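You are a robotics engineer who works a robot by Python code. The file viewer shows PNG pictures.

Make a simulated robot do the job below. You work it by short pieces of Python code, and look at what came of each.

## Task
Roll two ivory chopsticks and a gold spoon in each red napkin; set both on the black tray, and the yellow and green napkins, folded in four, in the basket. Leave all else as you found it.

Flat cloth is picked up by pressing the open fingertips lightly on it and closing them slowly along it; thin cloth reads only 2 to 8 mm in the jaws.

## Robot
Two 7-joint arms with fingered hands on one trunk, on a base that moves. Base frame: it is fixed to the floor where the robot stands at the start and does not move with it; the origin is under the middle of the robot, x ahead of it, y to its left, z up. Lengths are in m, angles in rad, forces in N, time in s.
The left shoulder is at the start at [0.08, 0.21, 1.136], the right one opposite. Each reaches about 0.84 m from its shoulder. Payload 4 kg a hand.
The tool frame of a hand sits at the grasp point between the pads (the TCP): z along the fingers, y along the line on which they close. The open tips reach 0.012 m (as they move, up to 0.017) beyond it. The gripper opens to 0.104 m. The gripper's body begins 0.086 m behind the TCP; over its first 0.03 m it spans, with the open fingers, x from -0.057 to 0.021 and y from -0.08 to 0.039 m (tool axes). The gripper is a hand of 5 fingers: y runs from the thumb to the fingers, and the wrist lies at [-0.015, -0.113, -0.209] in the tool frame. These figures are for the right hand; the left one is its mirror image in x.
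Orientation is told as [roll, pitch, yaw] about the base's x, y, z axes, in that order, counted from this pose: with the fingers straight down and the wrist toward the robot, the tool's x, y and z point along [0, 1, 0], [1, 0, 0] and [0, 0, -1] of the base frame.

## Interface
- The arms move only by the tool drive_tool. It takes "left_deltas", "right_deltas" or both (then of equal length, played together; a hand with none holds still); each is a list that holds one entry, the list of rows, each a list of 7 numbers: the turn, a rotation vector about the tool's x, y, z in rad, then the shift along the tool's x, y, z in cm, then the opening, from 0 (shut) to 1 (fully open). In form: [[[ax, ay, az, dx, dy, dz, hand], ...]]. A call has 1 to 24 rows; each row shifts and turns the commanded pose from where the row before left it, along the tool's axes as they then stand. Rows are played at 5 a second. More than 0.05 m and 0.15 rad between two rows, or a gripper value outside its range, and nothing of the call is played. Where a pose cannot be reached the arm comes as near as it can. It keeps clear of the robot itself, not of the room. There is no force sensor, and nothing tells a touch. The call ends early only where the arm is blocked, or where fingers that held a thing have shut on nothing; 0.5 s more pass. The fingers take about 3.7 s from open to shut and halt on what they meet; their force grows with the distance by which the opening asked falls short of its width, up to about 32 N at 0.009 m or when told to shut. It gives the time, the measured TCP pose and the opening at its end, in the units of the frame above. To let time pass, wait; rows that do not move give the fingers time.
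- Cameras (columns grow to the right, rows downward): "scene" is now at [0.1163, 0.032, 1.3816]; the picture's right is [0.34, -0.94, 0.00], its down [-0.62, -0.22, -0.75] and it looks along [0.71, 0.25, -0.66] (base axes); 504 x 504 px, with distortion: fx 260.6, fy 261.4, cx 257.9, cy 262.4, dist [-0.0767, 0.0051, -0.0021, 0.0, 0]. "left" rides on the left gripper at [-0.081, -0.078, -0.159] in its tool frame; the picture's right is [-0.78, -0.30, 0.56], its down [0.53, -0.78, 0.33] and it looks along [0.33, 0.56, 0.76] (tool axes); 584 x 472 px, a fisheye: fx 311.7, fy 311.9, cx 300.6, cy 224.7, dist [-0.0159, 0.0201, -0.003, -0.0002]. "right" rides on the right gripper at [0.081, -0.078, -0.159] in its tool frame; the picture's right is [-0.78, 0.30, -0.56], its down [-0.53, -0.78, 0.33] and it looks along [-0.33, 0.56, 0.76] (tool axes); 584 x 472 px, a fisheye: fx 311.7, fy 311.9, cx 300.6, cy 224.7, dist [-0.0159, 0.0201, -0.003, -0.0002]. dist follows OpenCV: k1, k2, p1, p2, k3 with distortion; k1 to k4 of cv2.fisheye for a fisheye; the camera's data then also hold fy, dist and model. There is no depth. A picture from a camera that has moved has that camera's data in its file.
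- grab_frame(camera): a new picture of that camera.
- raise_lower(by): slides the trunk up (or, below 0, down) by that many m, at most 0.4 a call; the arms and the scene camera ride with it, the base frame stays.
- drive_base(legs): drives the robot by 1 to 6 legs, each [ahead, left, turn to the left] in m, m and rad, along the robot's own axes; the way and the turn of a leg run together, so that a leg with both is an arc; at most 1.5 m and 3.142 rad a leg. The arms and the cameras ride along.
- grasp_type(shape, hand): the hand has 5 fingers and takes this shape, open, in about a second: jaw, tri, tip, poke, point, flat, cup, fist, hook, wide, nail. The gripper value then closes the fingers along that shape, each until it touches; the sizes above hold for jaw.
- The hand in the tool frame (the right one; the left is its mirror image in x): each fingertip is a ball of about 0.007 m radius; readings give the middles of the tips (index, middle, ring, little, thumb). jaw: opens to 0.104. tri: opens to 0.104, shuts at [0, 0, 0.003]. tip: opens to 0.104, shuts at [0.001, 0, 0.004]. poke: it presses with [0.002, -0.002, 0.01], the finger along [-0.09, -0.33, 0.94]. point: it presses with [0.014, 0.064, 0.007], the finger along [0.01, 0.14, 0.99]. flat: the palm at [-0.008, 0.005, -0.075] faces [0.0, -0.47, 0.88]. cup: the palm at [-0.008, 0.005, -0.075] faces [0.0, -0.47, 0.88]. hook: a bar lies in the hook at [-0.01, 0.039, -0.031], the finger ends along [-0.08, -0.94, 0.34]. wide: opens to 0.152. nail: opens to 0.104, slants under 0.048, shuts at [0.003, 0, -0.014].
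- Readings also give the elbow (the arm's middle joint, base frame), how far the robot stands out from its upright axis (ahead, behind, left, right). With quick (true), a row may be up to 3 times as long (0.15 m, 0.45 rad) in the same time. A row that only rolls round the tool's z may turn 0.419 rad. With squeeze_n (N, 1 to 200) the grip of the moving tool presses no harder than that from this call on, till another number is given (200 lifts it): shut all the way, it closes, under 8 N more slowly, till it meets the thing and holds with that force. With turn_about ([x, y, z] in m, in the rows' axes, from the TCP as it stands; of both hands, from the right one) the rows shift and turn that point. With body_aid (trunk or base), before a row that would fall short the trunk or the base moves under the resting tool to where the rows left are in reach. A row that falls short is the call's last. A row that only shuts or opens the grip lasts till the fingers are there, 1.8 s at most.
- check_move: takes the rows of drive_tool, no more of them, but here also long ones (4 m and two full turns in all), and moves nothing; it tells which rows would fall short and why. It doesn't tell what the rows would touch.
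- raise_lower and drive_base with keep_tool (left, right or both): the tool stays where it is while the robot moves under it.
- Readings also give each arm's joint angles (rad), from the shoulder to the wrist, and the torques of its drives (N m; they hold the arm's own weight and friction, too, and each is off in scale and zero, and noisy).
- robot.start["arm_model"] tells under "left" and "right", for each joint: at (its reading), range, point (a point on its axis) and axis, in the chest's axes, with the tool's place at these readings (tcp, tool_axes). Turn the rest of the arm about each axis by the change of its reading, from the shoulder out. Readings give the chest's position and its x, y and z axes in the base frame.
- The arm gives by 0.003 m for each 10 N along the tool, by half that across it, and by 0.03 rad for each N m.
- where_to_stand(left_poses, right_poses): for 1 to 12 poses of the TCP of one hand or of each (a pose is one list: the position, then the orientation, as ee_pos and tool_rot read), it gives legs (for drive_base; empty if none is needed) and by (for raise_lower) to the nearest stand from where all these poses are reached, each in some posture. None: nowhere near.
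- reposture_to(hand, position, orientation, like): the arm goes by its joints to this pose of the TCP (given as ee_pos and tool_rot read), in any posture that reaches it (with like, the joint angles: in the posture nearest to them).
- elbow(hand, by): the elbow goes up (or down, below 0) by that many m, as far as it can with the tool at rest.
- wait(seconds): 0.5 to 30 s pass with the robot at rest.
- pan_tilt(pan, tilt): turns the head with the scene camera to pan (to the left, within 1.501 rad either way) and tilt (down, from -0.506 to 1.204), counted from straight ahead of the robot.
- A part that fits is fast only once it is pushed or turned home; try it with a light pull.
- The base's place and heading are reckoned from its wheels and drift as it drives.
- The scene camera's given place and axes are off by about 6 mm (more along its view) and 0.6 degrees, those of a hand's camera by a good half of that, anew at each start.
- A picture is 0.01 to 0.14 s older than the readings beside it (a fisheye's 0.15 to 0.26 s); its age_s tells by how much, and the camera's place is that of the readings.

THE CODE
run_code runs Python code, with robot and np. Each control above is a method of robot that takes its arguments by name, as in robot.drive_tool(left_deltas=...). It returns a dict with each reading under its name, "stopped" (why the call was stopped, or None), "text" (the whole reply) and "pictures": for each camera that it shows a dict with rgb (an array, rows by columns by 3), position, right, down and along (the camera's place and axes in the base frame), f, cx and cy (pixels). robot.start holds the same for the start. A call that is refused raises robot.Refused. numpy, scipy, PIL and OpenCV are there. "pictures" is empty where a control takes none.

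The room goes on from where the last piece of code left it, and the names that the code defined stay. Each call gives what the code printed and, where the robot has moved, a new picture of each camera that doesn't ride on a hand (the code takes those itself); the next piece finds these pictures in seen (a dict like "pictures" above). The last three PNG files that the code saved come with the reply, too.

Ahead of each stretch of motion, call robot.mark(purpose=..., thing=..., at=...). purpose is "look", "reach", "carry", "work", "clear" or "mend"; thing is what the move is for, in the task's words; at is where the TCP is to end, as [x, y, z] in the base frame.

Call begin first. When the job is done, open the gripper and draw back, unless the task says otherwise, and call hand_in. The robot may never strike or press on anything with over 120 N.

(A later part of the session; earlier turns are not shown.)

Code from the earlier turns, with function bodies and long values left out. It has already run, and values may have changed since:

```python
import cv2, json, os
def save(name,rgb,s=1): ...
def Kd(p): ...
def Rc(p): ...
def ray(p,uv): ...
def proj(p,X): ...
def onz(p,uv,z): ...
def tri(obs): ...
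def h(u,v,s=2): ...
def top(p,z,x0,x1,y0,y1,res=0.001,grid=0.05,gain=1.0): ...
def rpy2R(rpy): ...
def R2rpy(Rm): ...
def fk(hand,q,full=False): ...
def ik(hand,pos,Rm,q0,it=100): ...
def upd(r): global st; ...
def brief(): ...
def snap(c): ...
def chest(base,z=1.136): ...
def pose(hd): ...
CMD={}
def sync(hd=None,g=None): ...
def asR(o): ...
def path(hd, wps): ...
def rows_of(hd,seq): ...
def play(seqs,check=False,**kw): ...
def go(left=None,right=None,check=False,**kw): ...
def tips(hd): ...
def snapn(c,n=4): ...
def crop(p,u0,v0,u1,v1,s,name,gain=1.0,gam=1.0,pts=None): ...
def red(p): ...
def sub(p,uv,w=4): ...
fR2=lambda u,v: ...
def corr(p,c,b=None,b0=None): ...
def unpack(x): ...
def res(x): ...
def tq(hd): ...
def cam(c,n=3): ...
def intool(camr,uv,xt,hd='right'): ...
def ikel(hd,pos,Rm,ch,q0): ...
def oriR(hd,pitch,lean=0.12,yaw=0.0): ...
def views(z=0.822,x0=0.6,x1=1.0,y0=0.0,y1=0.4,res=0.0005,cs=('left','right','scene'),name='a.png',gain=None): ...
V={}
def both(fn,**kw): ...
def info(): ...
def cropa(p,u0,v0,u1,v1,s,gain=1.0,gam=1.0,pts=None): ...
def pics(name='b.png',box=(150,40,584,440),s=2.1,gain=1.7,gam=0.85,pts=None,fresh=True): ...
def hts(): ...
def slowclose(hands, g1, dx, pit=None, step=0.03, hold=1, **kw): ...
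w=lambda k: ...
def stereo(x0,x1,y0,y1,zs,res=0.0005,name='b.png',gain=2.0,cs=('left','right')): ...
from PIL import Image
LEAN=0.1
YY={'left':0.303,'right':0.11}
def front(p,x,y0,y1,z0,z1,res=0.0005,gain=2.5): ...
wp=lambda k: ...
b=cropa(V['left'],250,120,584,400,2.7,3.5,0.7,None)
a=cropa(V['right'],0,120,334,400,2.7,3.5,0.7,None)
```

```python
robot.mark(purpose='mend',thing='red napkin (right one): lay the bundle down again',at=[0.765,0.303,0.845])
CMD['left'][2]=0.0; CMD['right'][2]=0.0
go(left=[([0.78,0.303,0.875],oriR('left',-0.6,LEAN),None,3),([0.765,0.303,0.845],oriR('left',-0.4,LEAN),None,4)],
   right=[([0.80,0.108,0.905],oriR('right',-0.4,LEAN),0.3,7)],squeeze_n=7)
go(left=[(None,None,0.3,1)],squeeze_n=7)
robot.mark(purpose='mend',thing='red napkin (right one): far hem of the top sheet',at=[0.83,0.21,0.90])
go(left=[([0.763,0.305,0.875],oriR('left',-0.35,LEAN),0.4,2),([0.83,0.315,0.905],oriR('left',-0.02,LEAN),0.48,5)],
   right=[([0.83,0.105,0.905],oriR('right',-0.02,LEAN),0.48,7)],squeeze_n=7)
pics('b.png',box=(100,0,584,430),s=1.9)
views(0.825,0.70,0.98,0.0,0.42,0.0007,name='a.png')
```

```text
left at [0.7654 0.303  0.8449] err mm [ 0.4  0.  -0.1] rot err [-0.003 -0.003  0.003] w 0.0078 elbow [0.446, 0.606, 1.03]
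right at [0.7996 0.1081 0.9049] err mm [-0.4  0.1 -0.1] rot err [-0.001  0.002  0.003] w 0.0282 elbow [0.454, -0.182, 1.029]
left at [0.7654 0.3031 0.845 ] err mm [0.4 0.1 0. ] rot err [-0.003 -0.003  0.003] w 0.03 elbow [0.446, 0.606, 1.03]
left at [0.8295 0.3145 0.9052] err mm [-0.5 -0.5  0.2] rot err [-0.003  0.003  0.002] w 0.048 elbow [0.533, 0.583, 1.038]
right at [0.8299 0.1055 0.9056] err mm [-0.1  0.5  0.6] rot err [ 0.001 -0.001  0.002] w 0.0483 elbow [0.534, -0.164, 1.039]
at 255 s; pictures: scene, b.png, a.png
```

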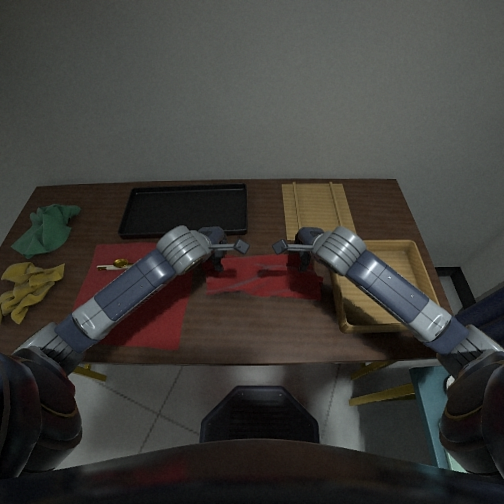

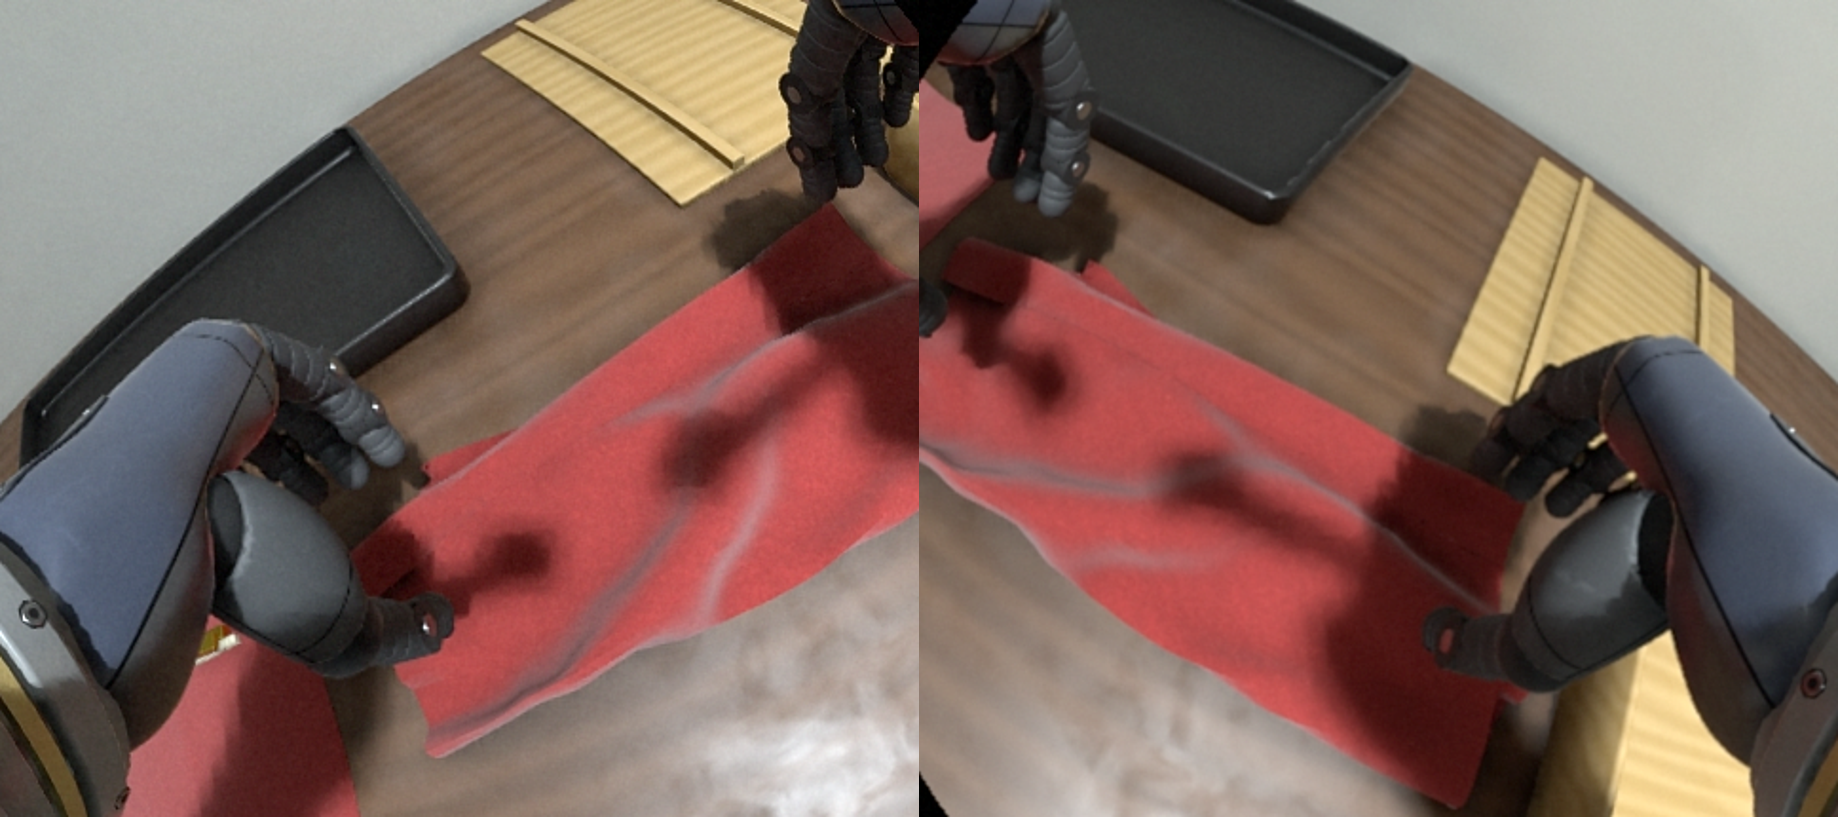

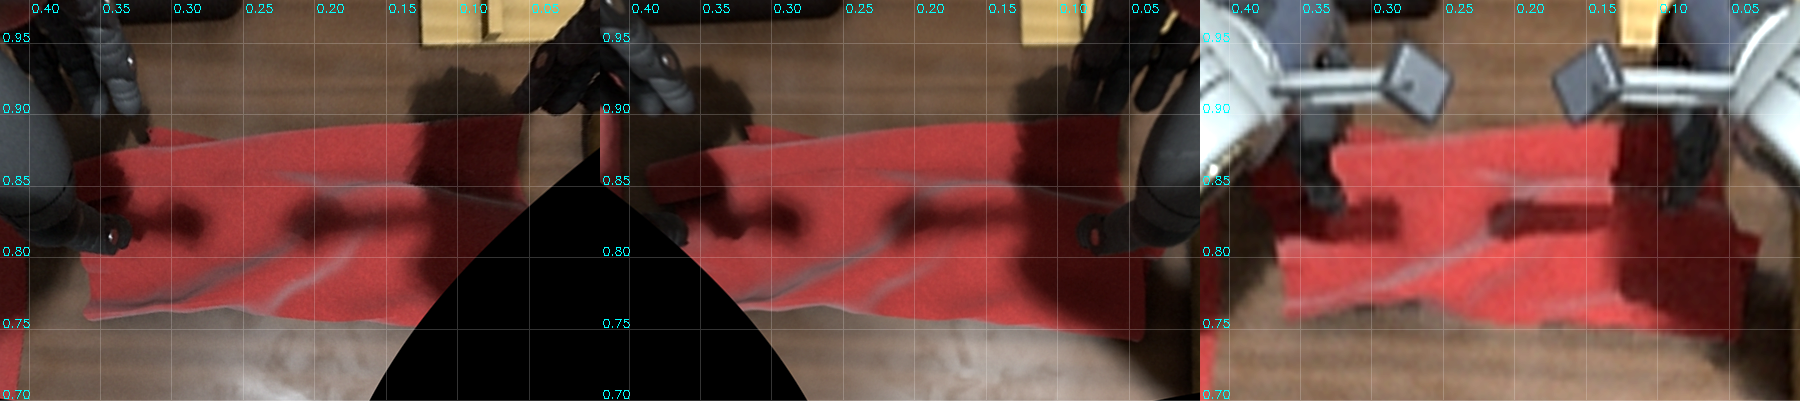

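```python
Image.fromarray(np.hstack([top(V['right'],0.875,0.62,0.98,-0.06,0.16,0.0006,0.02,1.7),top(V['scene'],0.875,0.62,0.98,-0.06,0.16,0.0006,0.02,2.2),top(V['right'],0.822,0.72,0.98,0.26,0.44,0.26/600,0.02,2.4)[:600],top(V['left'],0.822,0.72,0.98,0.26,0.44,0.26/600,0.02,2.4)[:600]][:2])).save('a.png')
Image.fromarray(np.hstack([top(V[c],0.822,0.72,0.94,0.26,0.44,0.0004,0.02,2.8) for c in ['left','right']]+[top(V[c],0.822,0.72,0.94,0.0,0.18,0.0004,0.02,2.8) for c in ['left','right']])).save('b.png')
```

```text
at 255 s; pictures: a.png, b.png
```

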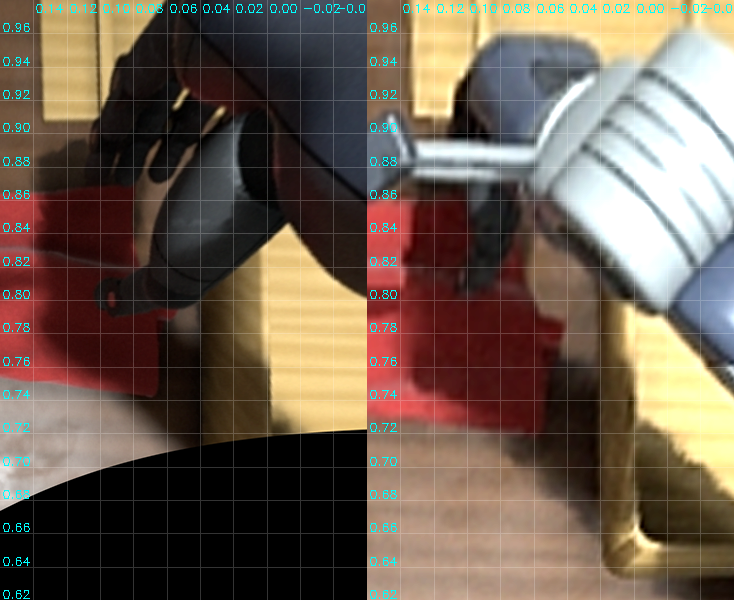

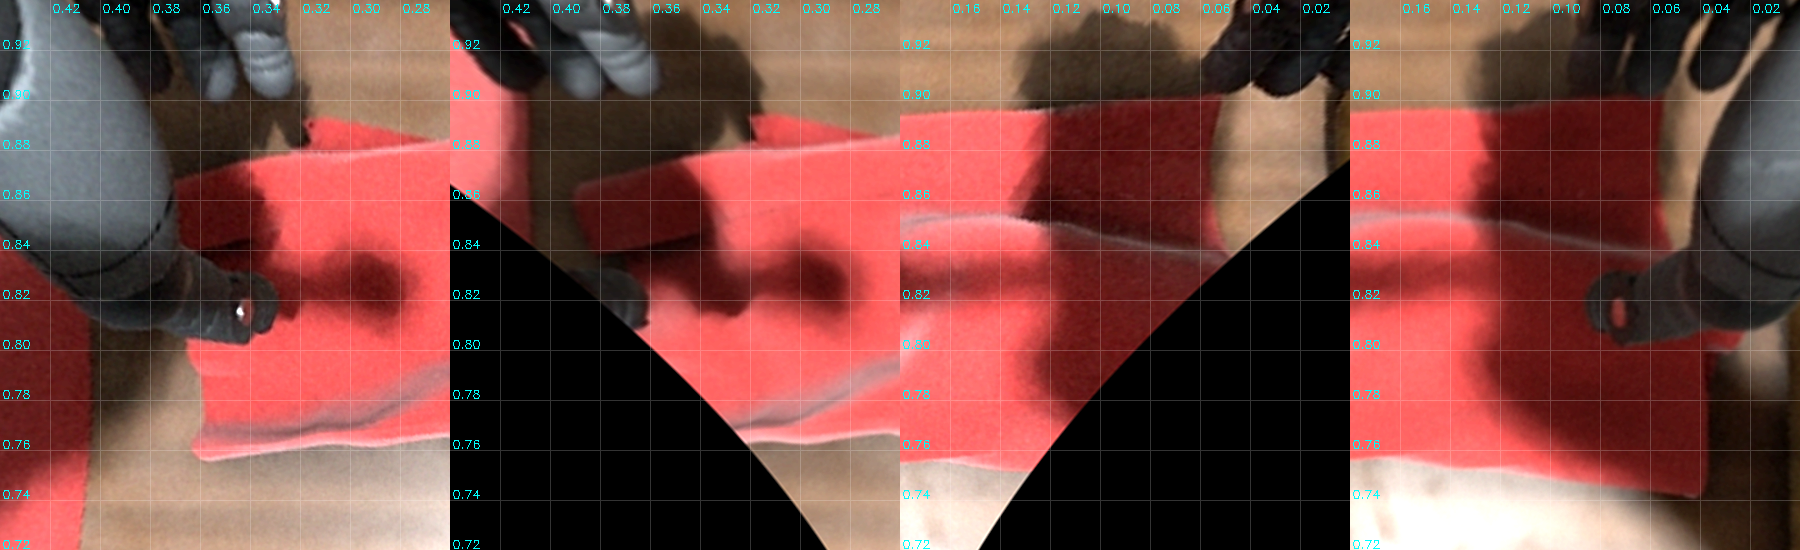

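```python
XX={'left':0.856,'right':0.883}; YY={'left':0.355,'right':0.087}; LEAN=0.05
robot.mark(purpose='mend',thing='red napkin (right one): pinch the hem of the top sheet',at=[0.87,0.22,0.8285])
both(lambda k:[([XX[k],YY[k],0.85],oriR(k,-0.01,LEAN),0.37,5),([XX[k],YY[k],0.8285],None,None,4)],squeeze_n=7)
hts()
slowclose(['left','right'],0.12,[0,0,0],step=0.05,hold=1,squeeze_n=7)
both(lambda k:[(None,None,0.0,1)],squeeze_n=7)
hts()
pics('b.png',box=(100,0,584,430),s=1.9)
```

```text
left at [0.856  0.3553 0.8325] err mm [0.  0.3 4. ] rot err [-0.004 -0.002 -0.   ] w 0.0393 elbow [0.516, 0.583, 1.031]
right at [0.8832 0.0877 0.8323] err mm [0.2 0.7 3.8] rot err [ 0.004 -0.002  0.005] w 0.0378 elbow [0.55, -0.148, 1.036]
left pitch -0.012 tip z [0.8289 0.8276 0.8317 0.8297] x [0.8814 0.883  0.8834 0.8292]
right pitch -0.012 tip z [0.8293 0.8276 0.8319 0.8286] x [0.9104 0.9092 0.9101 0.8574]
tilt [0.0009, 0.0001, 1.0]
left at [0.8572 0.3553 0.8307] err mm [1.2 0.3 2.2] rot err [-0.002 -0.009 -0.002] w 0.0177 elbow [0.514, 0.583, 1.03]
right at [0.8841 0.0873 0.831 ] err mm [1.1 0.3 2.5] rot err [ 0.002 -0.008  0.005] w 0.0171 elbow [0.548, -0.148, 1.035]
left at [0.8573 0.3553 0.8306] err mm [1.3 0.3 2.1] rot err [-0.002 -0.009 -0.002] w 0.0135 elbow [0.514, 0.583, 1.03]
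right at [0.8841 0.0873 0.8306] err mm [1.1 0.3 2.1] rot err [ 0.002 -0.008  0.005] w 0.0126 elbow [0.548, -0.148, 1.035]
left pitch -0.019 tip z [0.8296 0.8286 0.8287 0.8298] x [0.8663 0.8689 0.8664 0.8515]
right pitch -0.018 tip z [0.8284 0.8285 0.8286 0.8305] x [0.893  0.8964 0.8936 0.8779]
tilt [0.0021, 0.0, 1.0]
at 260 s; pictures: scene, b.png
```

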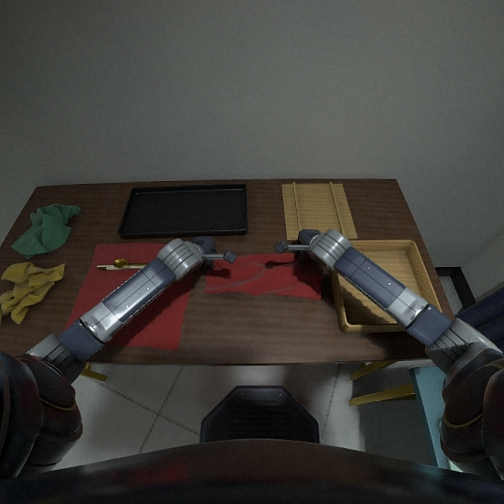

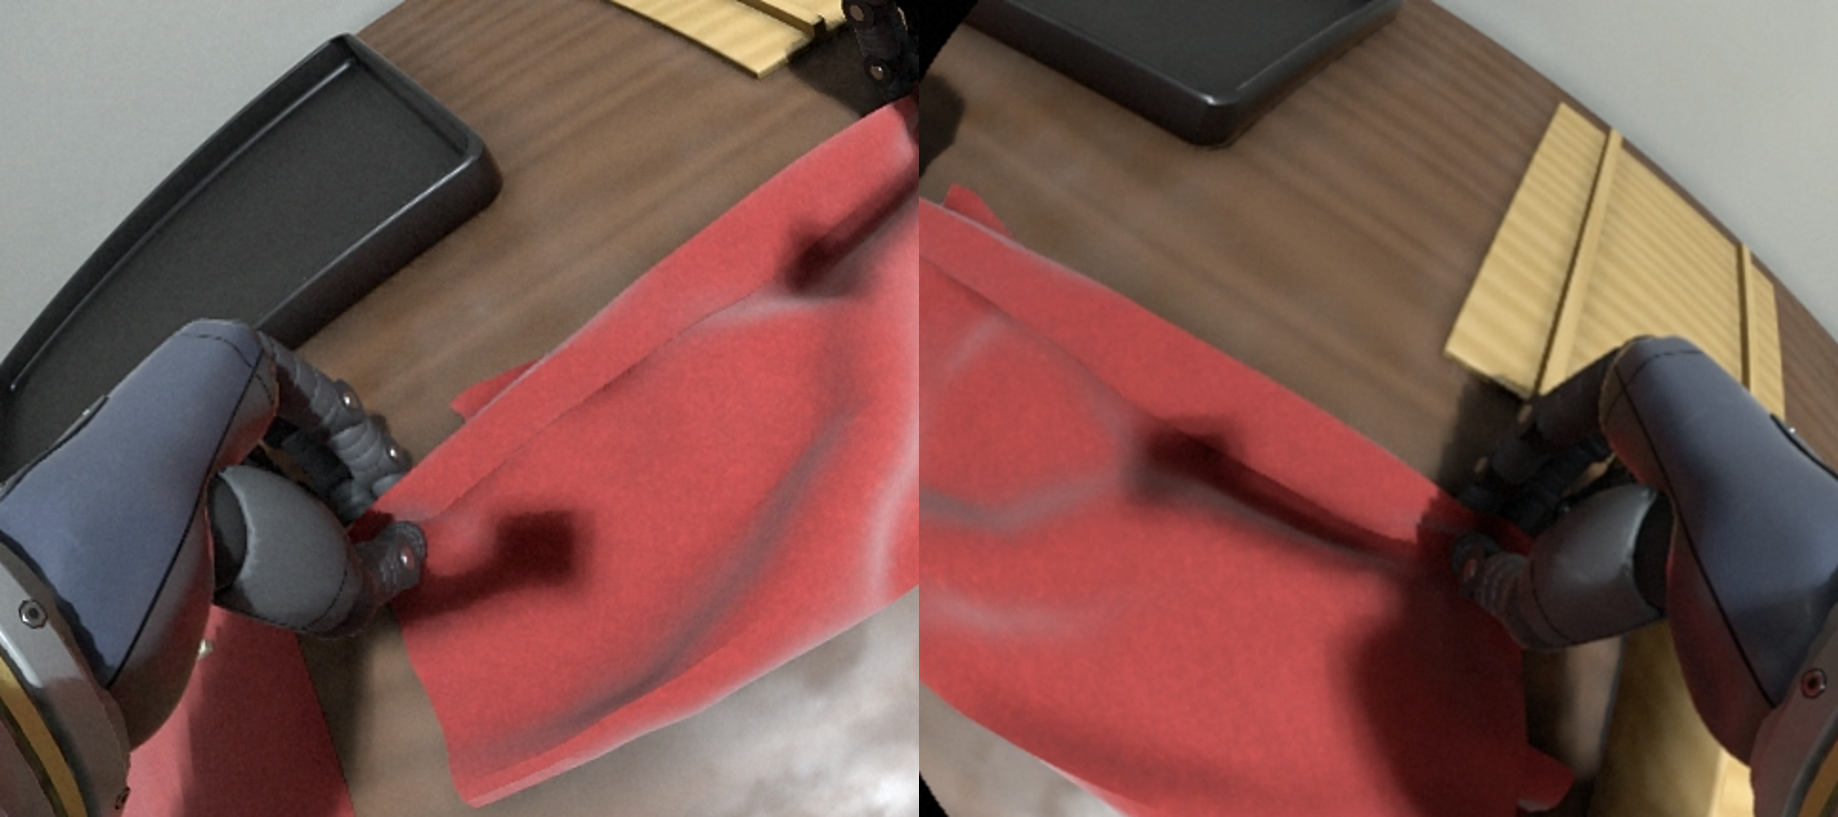

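```python
robot.mark(purpose='mend',thing='red napkin (right one): open the top sheet',at=[0.69,0.22,0.89])
go(left=[([0.85,0.355,0.858],None,None,3),([0.79,0.355,0.905],None,None,4),([0.70,0.355,0.895],oriR('left',-0.05,LEAN),None,5)],
   right=[([0.873,0.087,0.865],None,None,3),([0.79,0.088,0.925],None,None,4),([0.68,0.089,0.91],oriR('right',-0.05,LEAN),None,5)],squeeze_n=7)
pics('b.png',box=(100,0,584,430),s=1.9)
views(0.825,0.62,0.98,0.0,0.42,0.0007,name='a.png')
```

```text
left at [0.6991 0.355  0.8947] err mm [-0.9  0.  -0.3] rot err [0.001 0.003 0.002] w 0.0015 elbow [0.419, 0.634, 1.055]
right at [0.6795 0.0893 0.9102] err mm [-0.5  0.3  0.2] rot err [0.002 0.001 0.   ] w 0.0081 elbow [0.447, -0.211, 1.053]
at 264 s; pictures: scene, b.png, a.png
```

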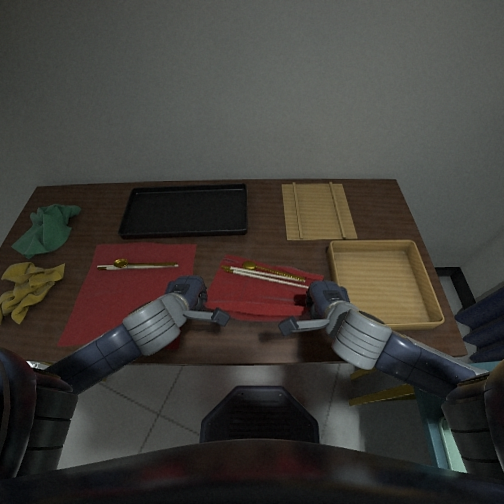

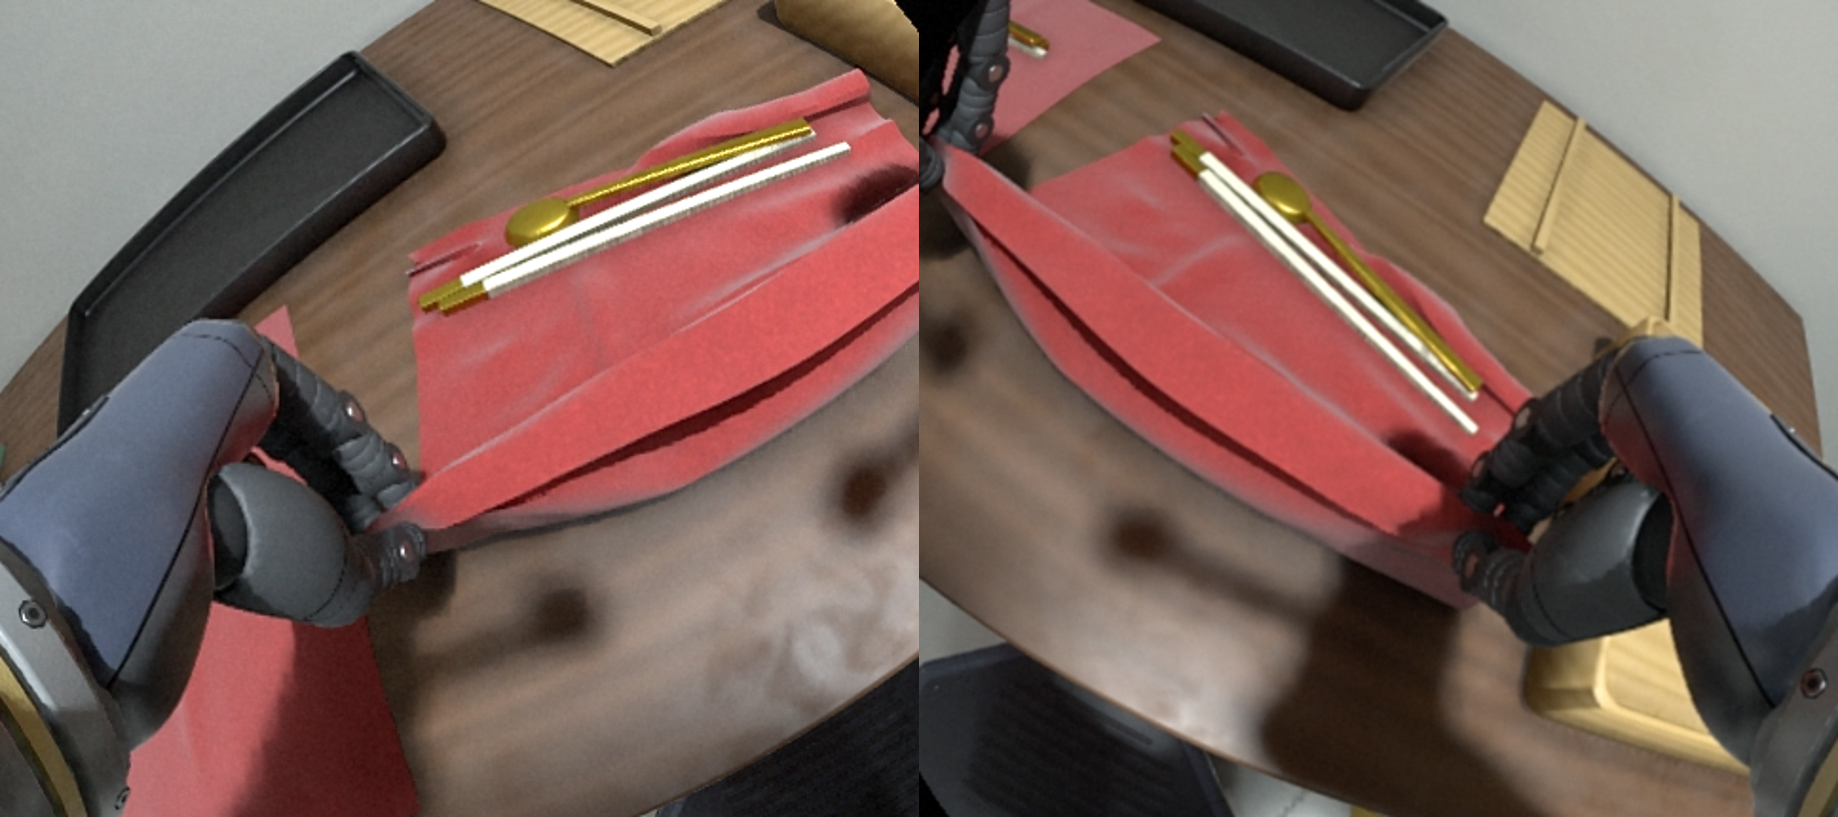

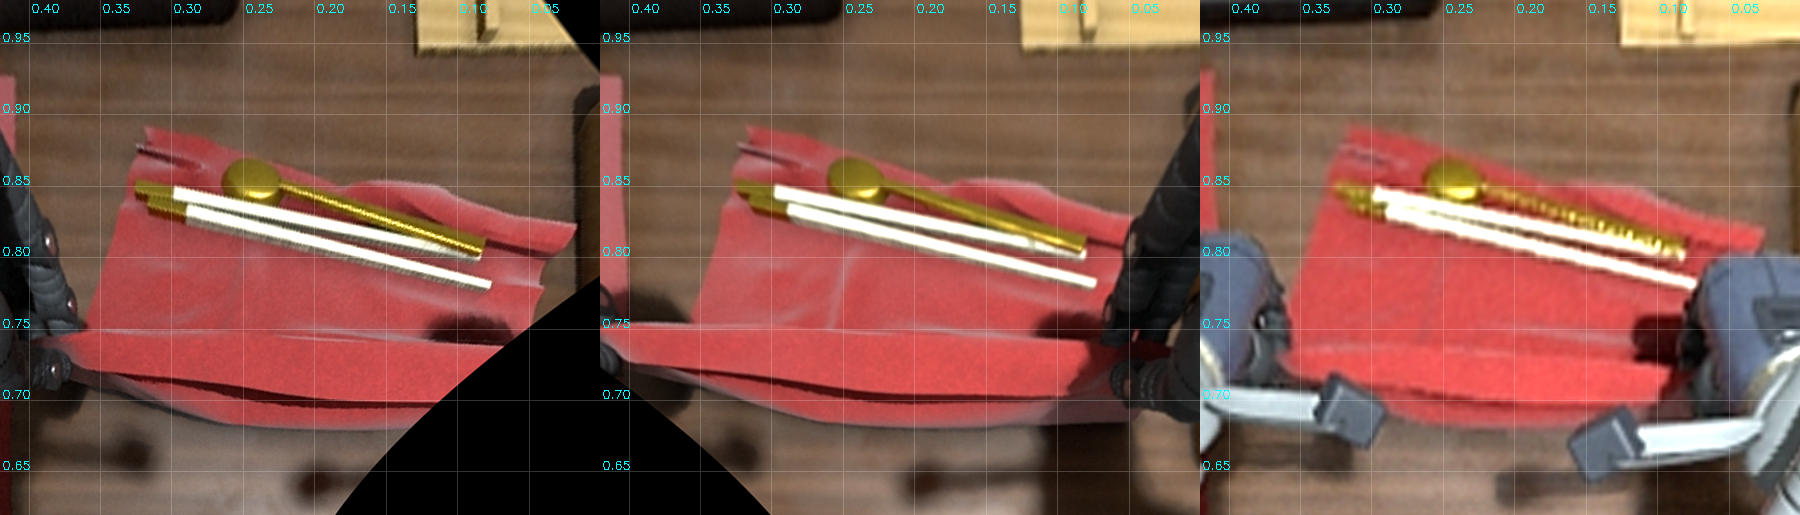

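```python
V['left']=cam('left',6);V['right']=cam('right',6)
b=cropa(V['left'],300,20,584,190,5.5,1.8,0.85,None)
a=cropa(V['right'],120,40,404,250,5.5,1.8,0.85,None)
Image.fromarray(b).save('b.png'); Image.fromarray(a).save('c.png')
Image.fromarray(np.vstack([top(V[c],0.825,0.76,0.91,0.0,0.37,0.00025,0.02,1.8) for c in ['left','right']])).save('a.png')
```

```text
at 264 s; pictures: b.png, c.png, a.png
```

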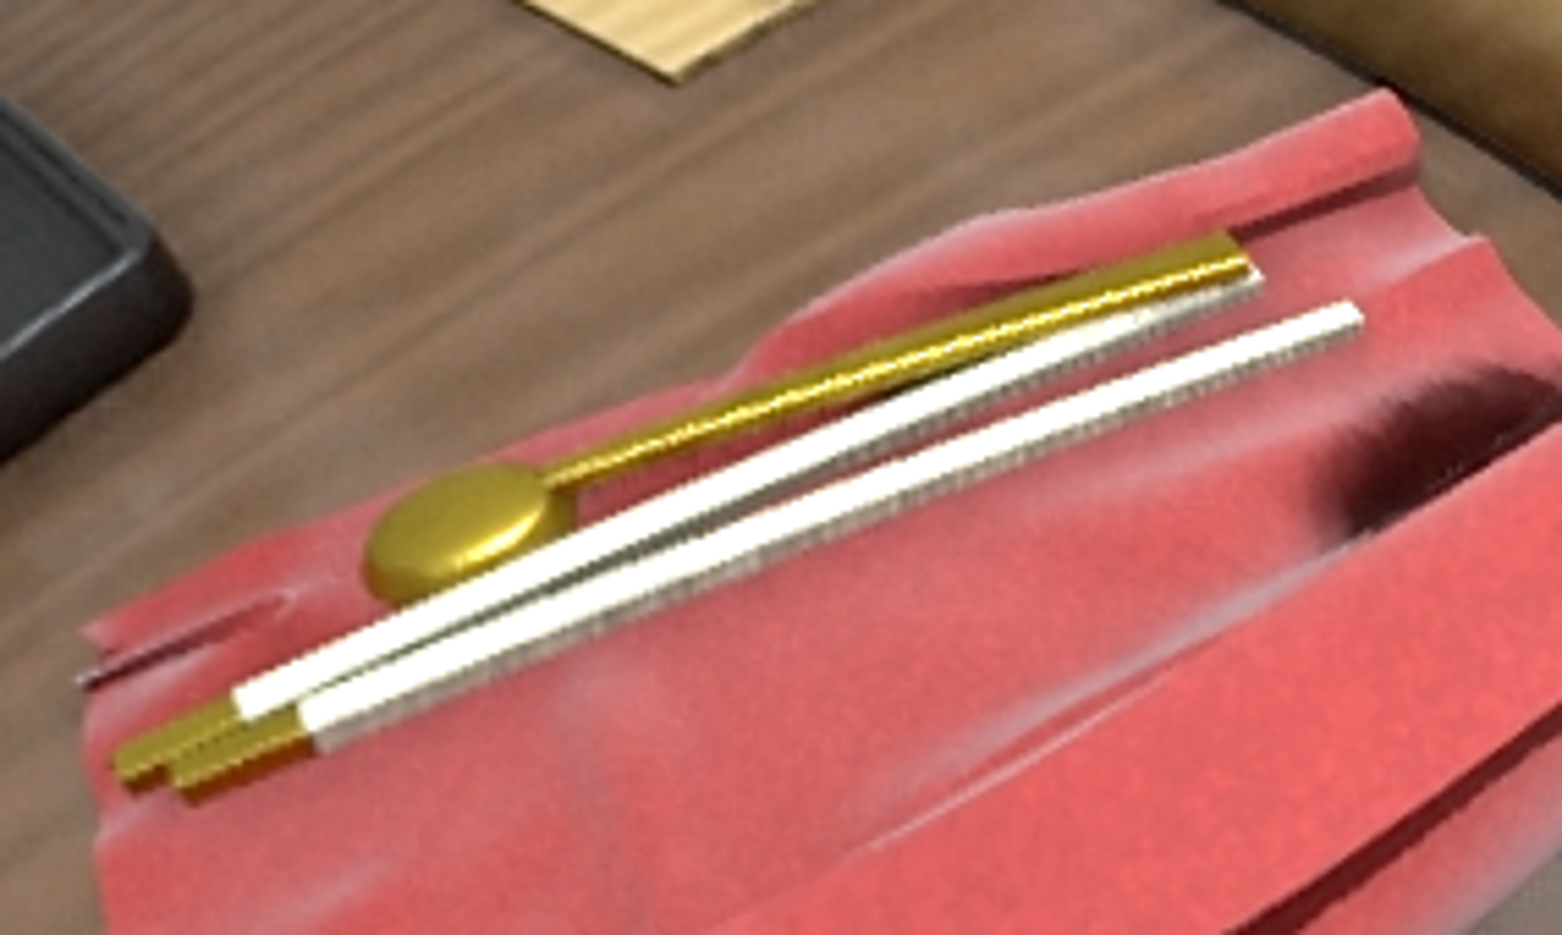

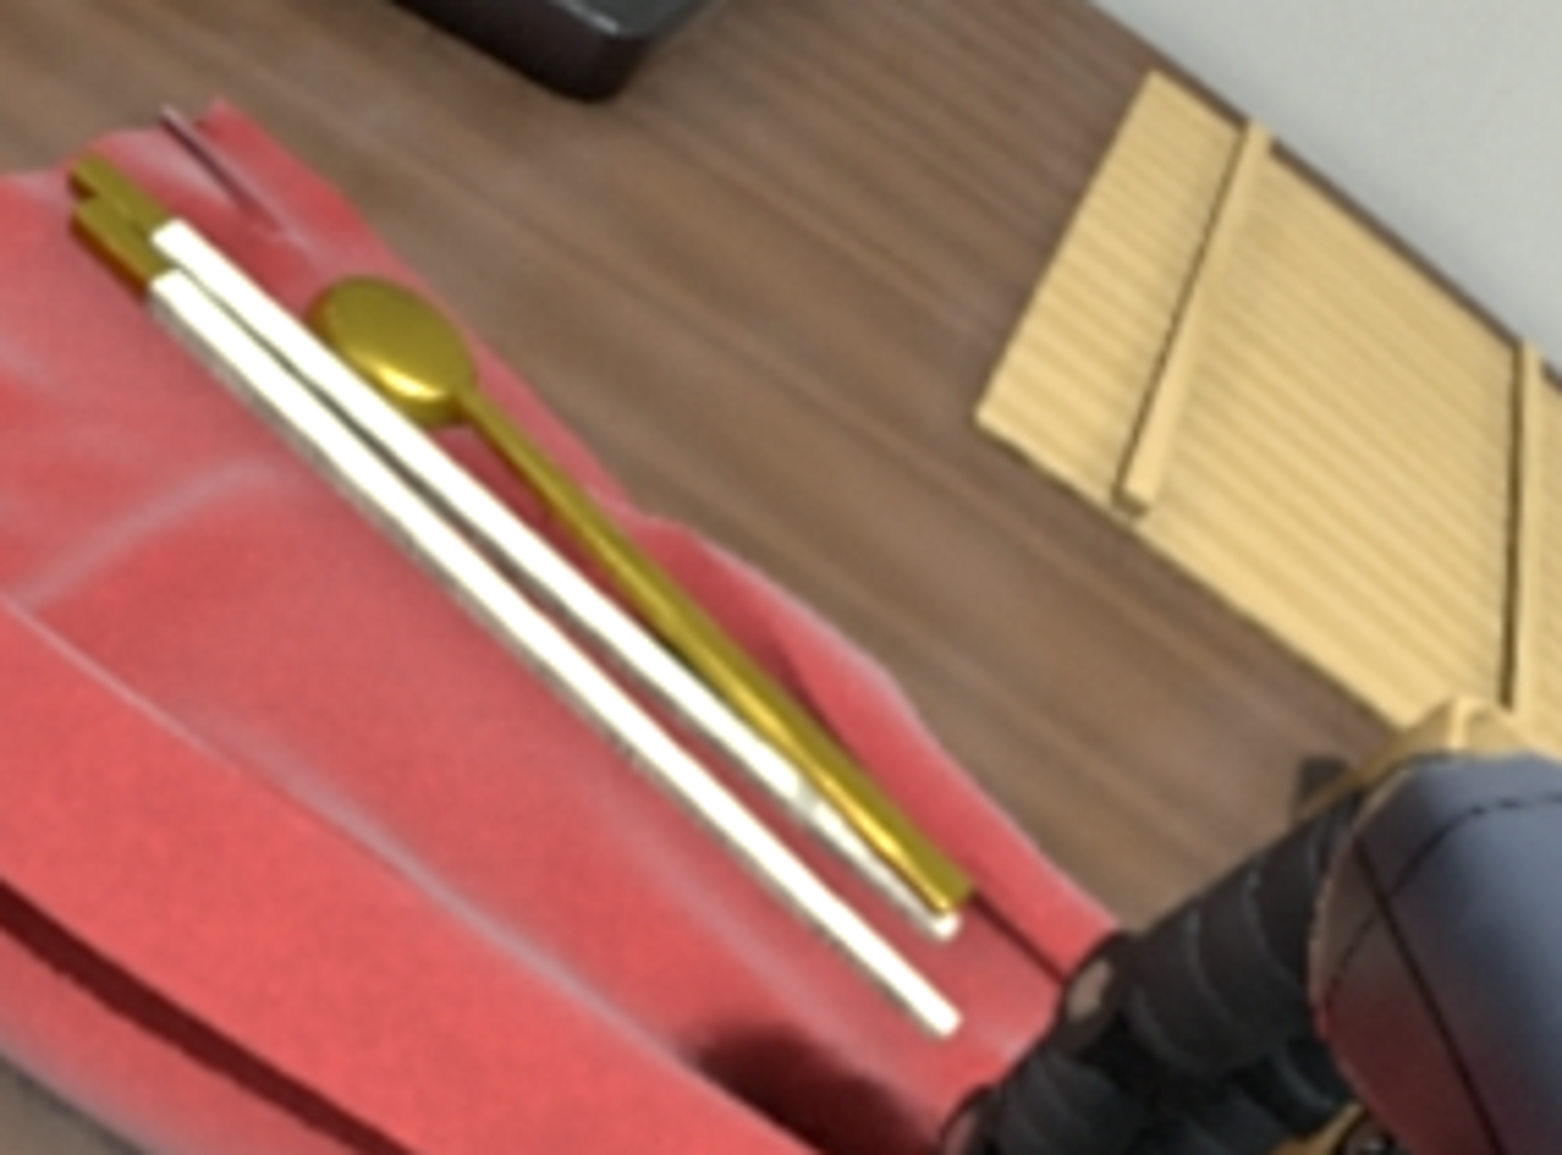

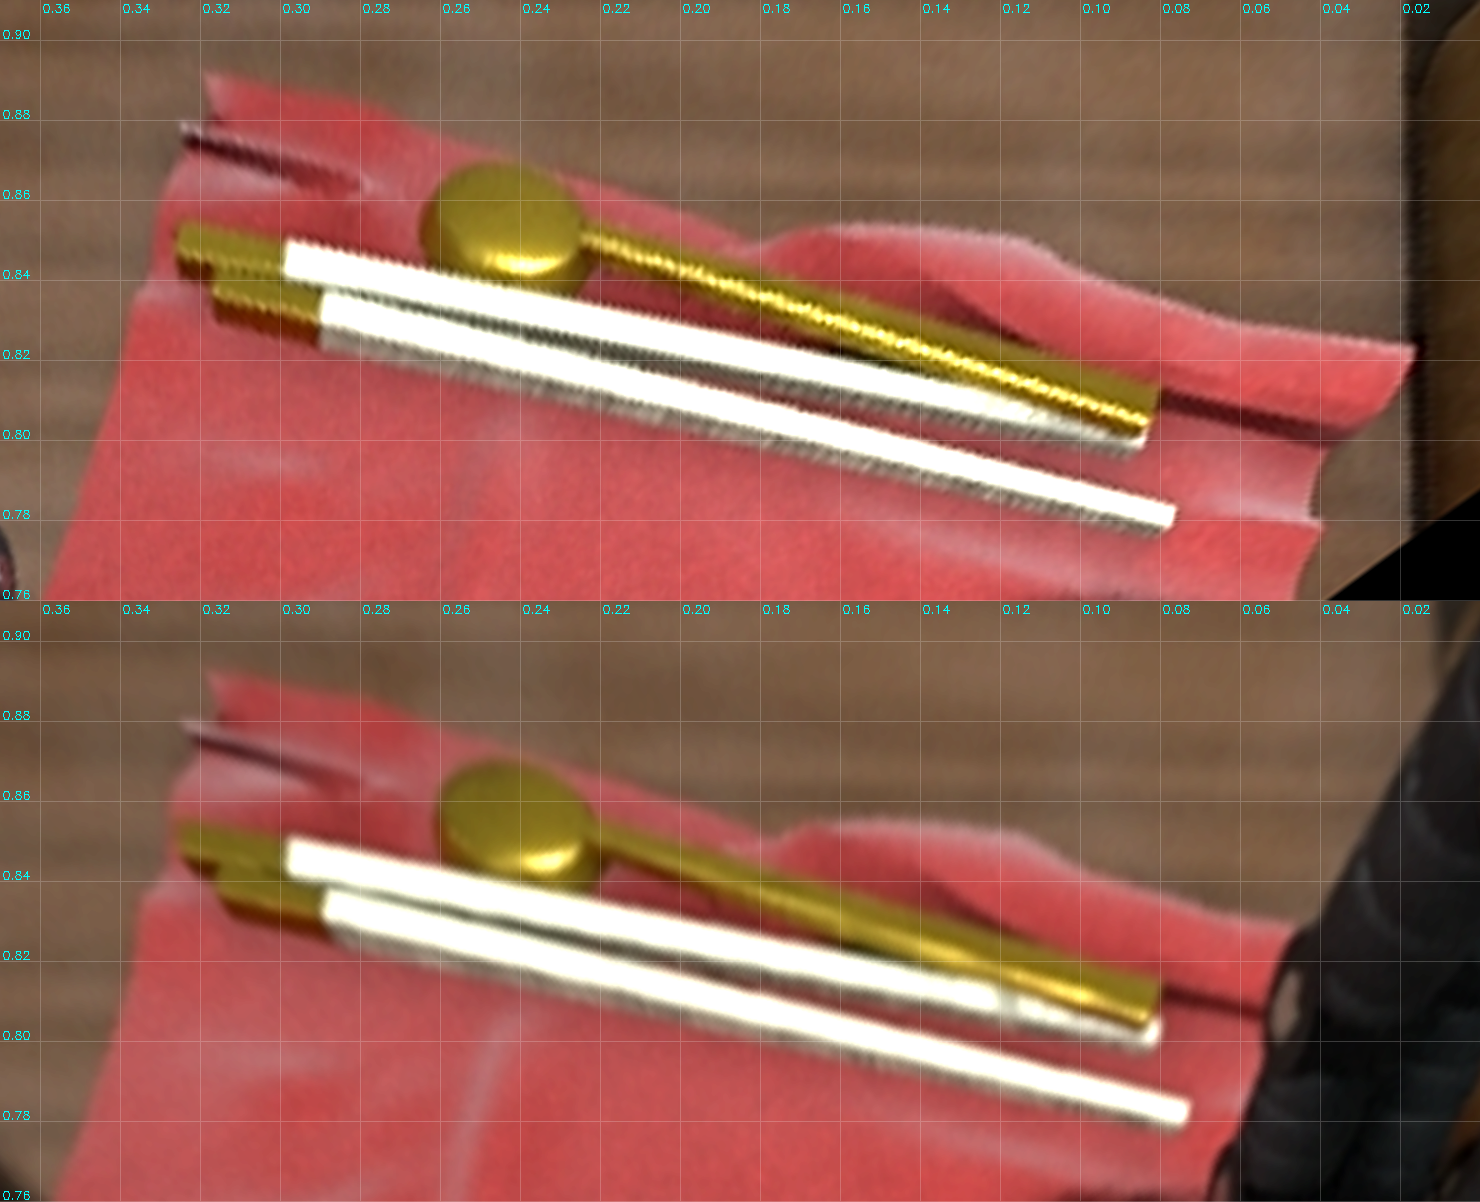

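```python
robot.mark(purpose='mend',thing='red napkin (right one): lay the near side flat',at=[0.635,0.23,0.845])
L=[([0.65,0.36,0.88],oriR('left',-0.02,LEAN),None,3),([0.622,0.362,0.862],oriR('left',0.0,LEAN),None,3),([0.637,0.362,0.843],None,None,3)]
Rr=[([0.635,0.094,0.885],oriR('right',-0.02,LEAN),None,3),([0.608,0.097,0.862],oriR('right',0.0,LEAN),None,3),([0.623,0.097,0.843],None,None,3)]
r=go(left=L,right=Rr,check=True)
if 'every row' in r['text']:
    go(left=L,right=Rr,squeeze_n=7)
    pics('b.png',box=(100,0,584,430),s=1.9)
    views(0.825,0.56,0.92,0.0,0.42,0.0007,name='a.png')
```

```text
left hand would fall short: row 4, 5, 6 (row 4: joint 3 at its end (1 is at the shoulder); short by 0.005 m and 0.0 rad; another posture of the arm reaches the last pose; with body_aid the robot looks for a place from which the rows are in reach)
right hand would fall short: row 5, 6 (row 5: joint 3 at its end (1 is at the shoulder); short by 0.011 m and 0.0 rad; another posture of the arm reaches the last pose; with body_aid the robot looks for a place from which the rows are in reach)
left fingertips at the last pose, as now bent (base frame): [[0.645, 0.356, 0.839], [0.644, 0.373, 0.839], [0.639, 0.39, 0.841], [0.641, 0.405, 0.853], [0.631, 0.362, 0.841]]
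right fingertips at the last pose, as now bent (base frame): [[0.632, 0.103, 0.84], [0.632, 0.086, 0.839], [0.629, 0.07, 0.841], [0.631, 0.054, 0.853], [0.618, 0.097, 0.842]]
at 264 s; pictures: scene
```

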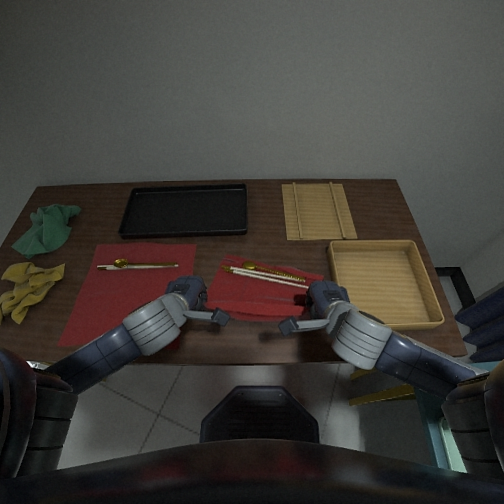

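```python
L=[([0.65,0.36,0.88],oriR('left',0.12,LEAN),None,3),([0.622,0.362,0.862],oriR('left',0.22,LEAN),None,3),([0.637,0.362,0.845],oriR('left',0.15,LEAN),None,3)]
Rr=[([0.635,0.094,0.885],oriR('right',0.12,LEAN),None,3),([0.608,0.097,0.862],oriR('right',0.22,LEAN),None,3),([0.623,0.097,0.845],oriR('right',0.15,LEAN),None,3)]
r=go(left=L,right=Rr,check=True)
if 'every row' in r['text']:
    go(left=L,right=Rr,squeeze_n=7)
    pics('b.png',box=(100,0,584,430),s=1.9)
    views(0.825,0.56,0.92,0.0,0.42,0.0007,name='a.png')
```

```text
every row is in reach
left fingertips at the last pose, as now bent (base frame): [[0.644, 0.356, 0.84], [0.643, 0.373, 0.84], [0.639, 0.39, 0.843], [0.642, 0.405, 0.854], [0.631, 0.362, 0.844]]
right fingertips at the last pose, as now bent (base frame): [[0.632, 0.103, 0.841], [0.631, 0.086, 0.84], [0.629, 0.07, 0.842], [0.632, 0.054, 0.853], [0.618, 0.097, 0.844]]
left at [0.6367 0.3619 0.8449] err mm [-0.3 -0.1 -0.1] rot err [ 0.003  0.004 -0.   ] w 0.0015 elbow [0.419, 0.655, 1.078]
right at [0.6237 0.0975 0.8449] err mm [ 0.7  0.5 -0.1] rot err [ 0.001 -0.002 -0.   ] w 0.0081 elbow [0.444, -0.213, 1.054]
at 266 s; pictures: scene, b.png, a.png
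```

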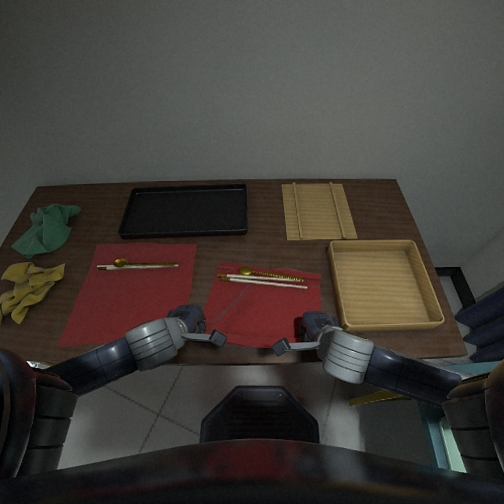

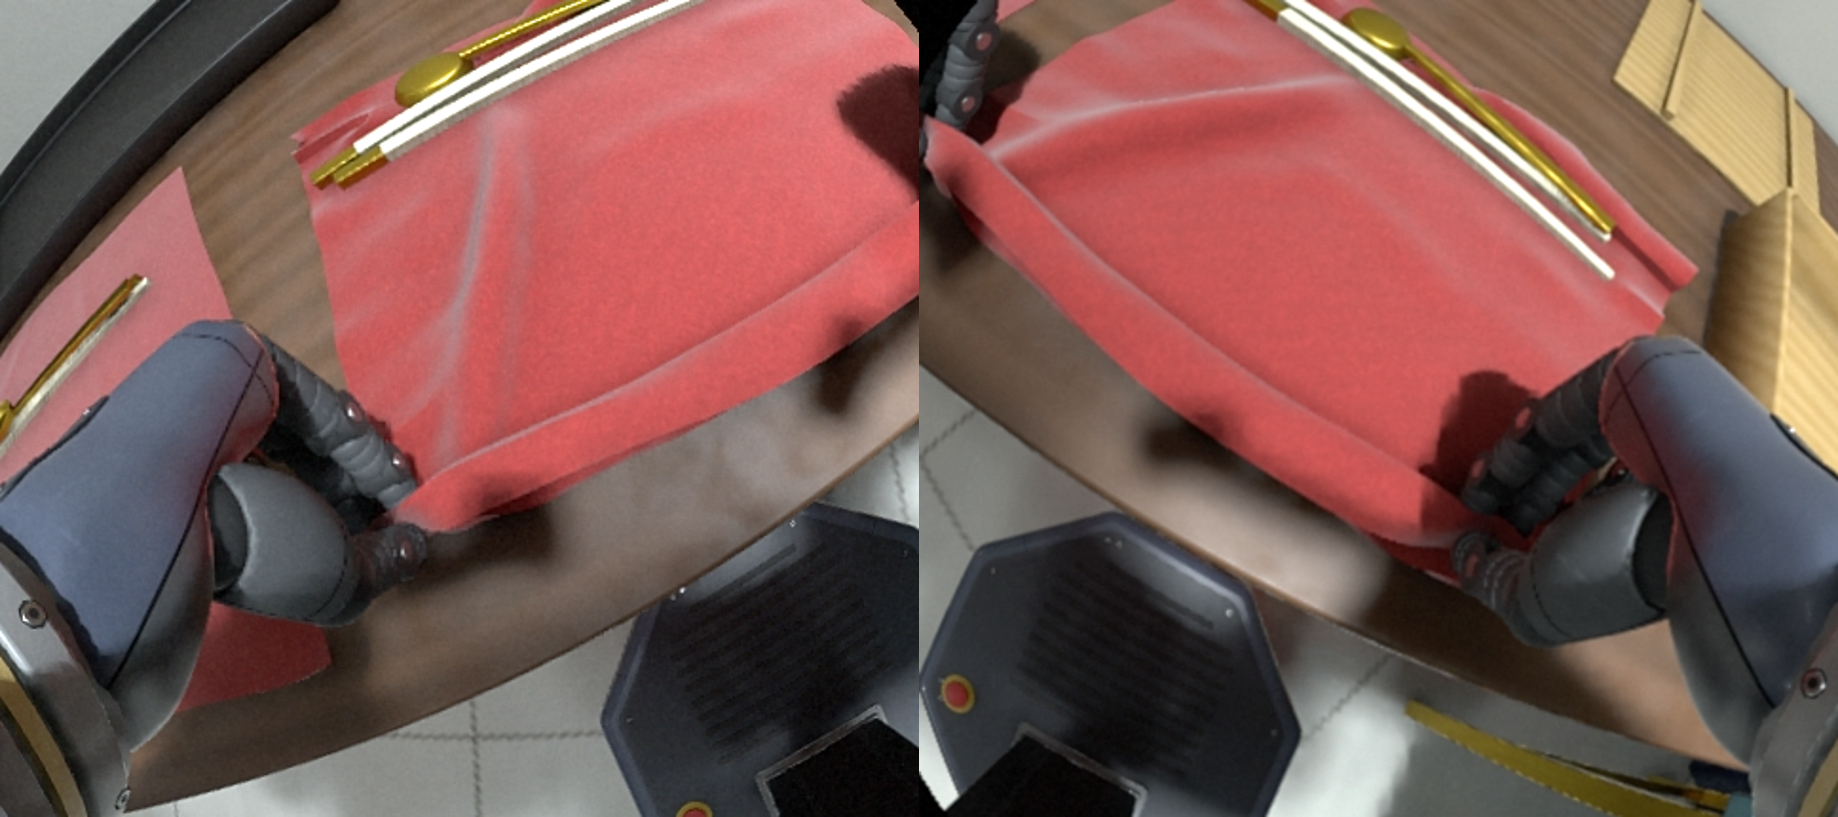

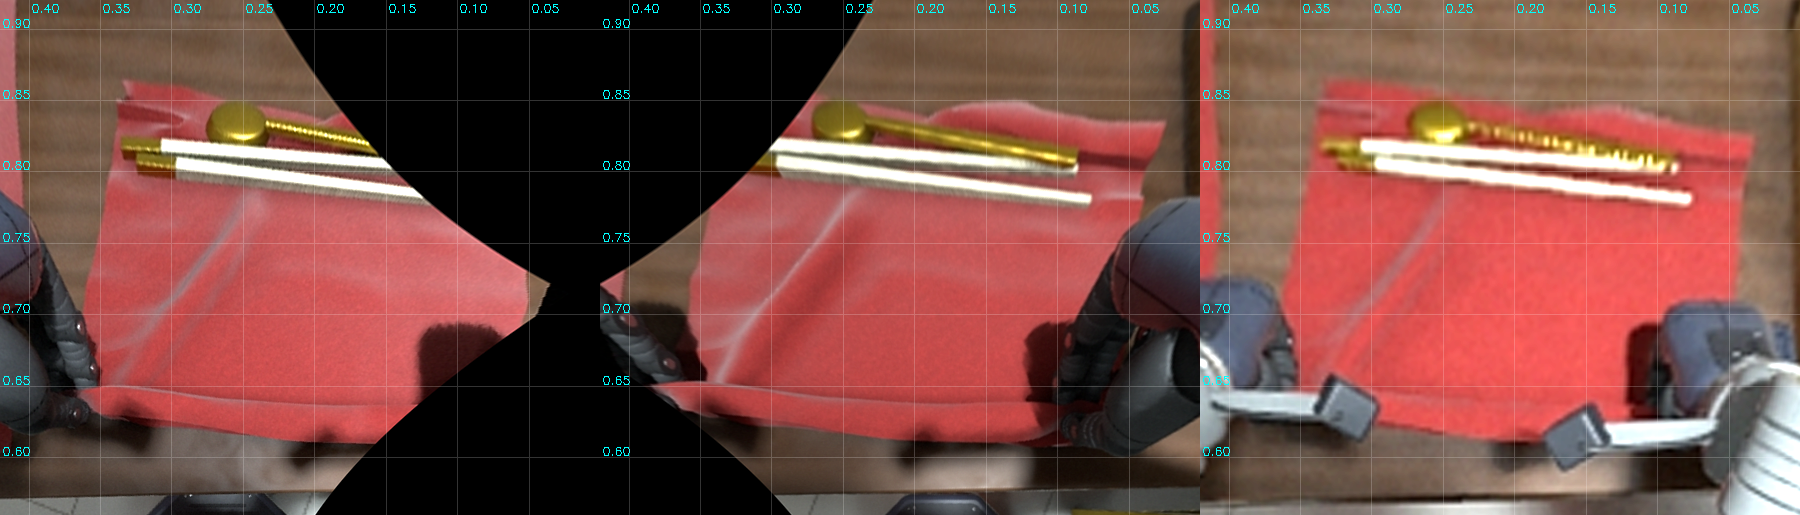

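```python
robot.mark(purpose='clear',thing='red napkin (right one): let go of the near edge',at=[0.635,0.23,0.87])
both(lambda k:[(None,None,0.3,1)],squeeze_n=7)
robot.mark(purpose='reach',thing='red napkin (right one): far corners',at=[0.85,0.32,0.86])
go(left=[([0.642,0.36,0.875],oriR('left',0.12,LEAN),0.3,2),([0.76,0.335,0.885],None,None,3),([0.851,0.319,0.862],oriR('left',-0.01,0.05,-0.08),0.27,5)],
   right=[([0.628,0.097,0.875],oriR('right',0.12,LEAN),0.3,2),([0.74,0.095,0.89],None,None,3),([0.82,0.092,0.885],oriR('right',-0.01,0.03,-0.05),0.38,5)],squeeze_n=7)
pics('b.png',box=(100,0,584,430),s=1.9)
Image.fromarray(np.vstack([top(V[c],0.825,0.76,0.90,0.0,0.38,0.00025,0.02,1.8) for c in ['left','right']])).save('a.png')
```

```text
left at [0.6367 0.3619 0.845 ] err mm [-0.3 -0.1  0. ] rot err [ 0.003  0.002 -0.   ] w 0.0321 elbow [0.419, 0.655, 1.078]
right at [0.6235 0.0974 0.8449] err mm [ 0.5  0.4 -0.1] rot err [ 0.001 -0.002 -0.   ] w 0.0297 elbow [0.444, -0.213, 1.055]
Traceback (most recent call last):
  File "code82", line 4, in <module>
    go(left=[([0.642,0.36,0.875],oriR('left',0.12,LEAN),0.3,2),([0.76,0.335,0.885],None,None,3),([0.851,0.319,0.862],oriR('left',-0.01,0.05,-0.08),0.27,5)],
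    ~~^^^^^^^^^^^^^^^^^^^^^^^^^^^^^^^^^^^^^^^^^^^^^^^^^^^^^^^^^^^^^^^^^^^^^^^^^^^^^^^^^^^^^^^^^^^^^^^^^^^^^^^^^^^^^^^^^^^^^^^^^^^^^^^^^^^^^^^^^^^^^^^^^^^^^^
  File "code8", line 51, in go
    return play(seqs,check,**kw)
  File "code8", line 37, in play
    if not check: assert np.linalg.norm(a[:,:3],axis=1).max()<0.15 and np.linalg.norm(a[:,3:6],axis=1).max()<5.0,(k,np.linalg.norm(a[:,:3],axis=1).max(),np.linalg.norm(a[:,3:6],axis=1).max())
                         ^^^^^^^^^^^^^^^^^^^^^^^^^^^^^^^^^^^^^^^^^^^^^^^^^^^^^^^^^^^^^^^^^^^^^^^^^^^^^^^^^^^^^^^
AssertionError: ('left', np.float64(0.04517369592445151), np.float64(5.135320291313604))
at 267 s; pictures: scene
```

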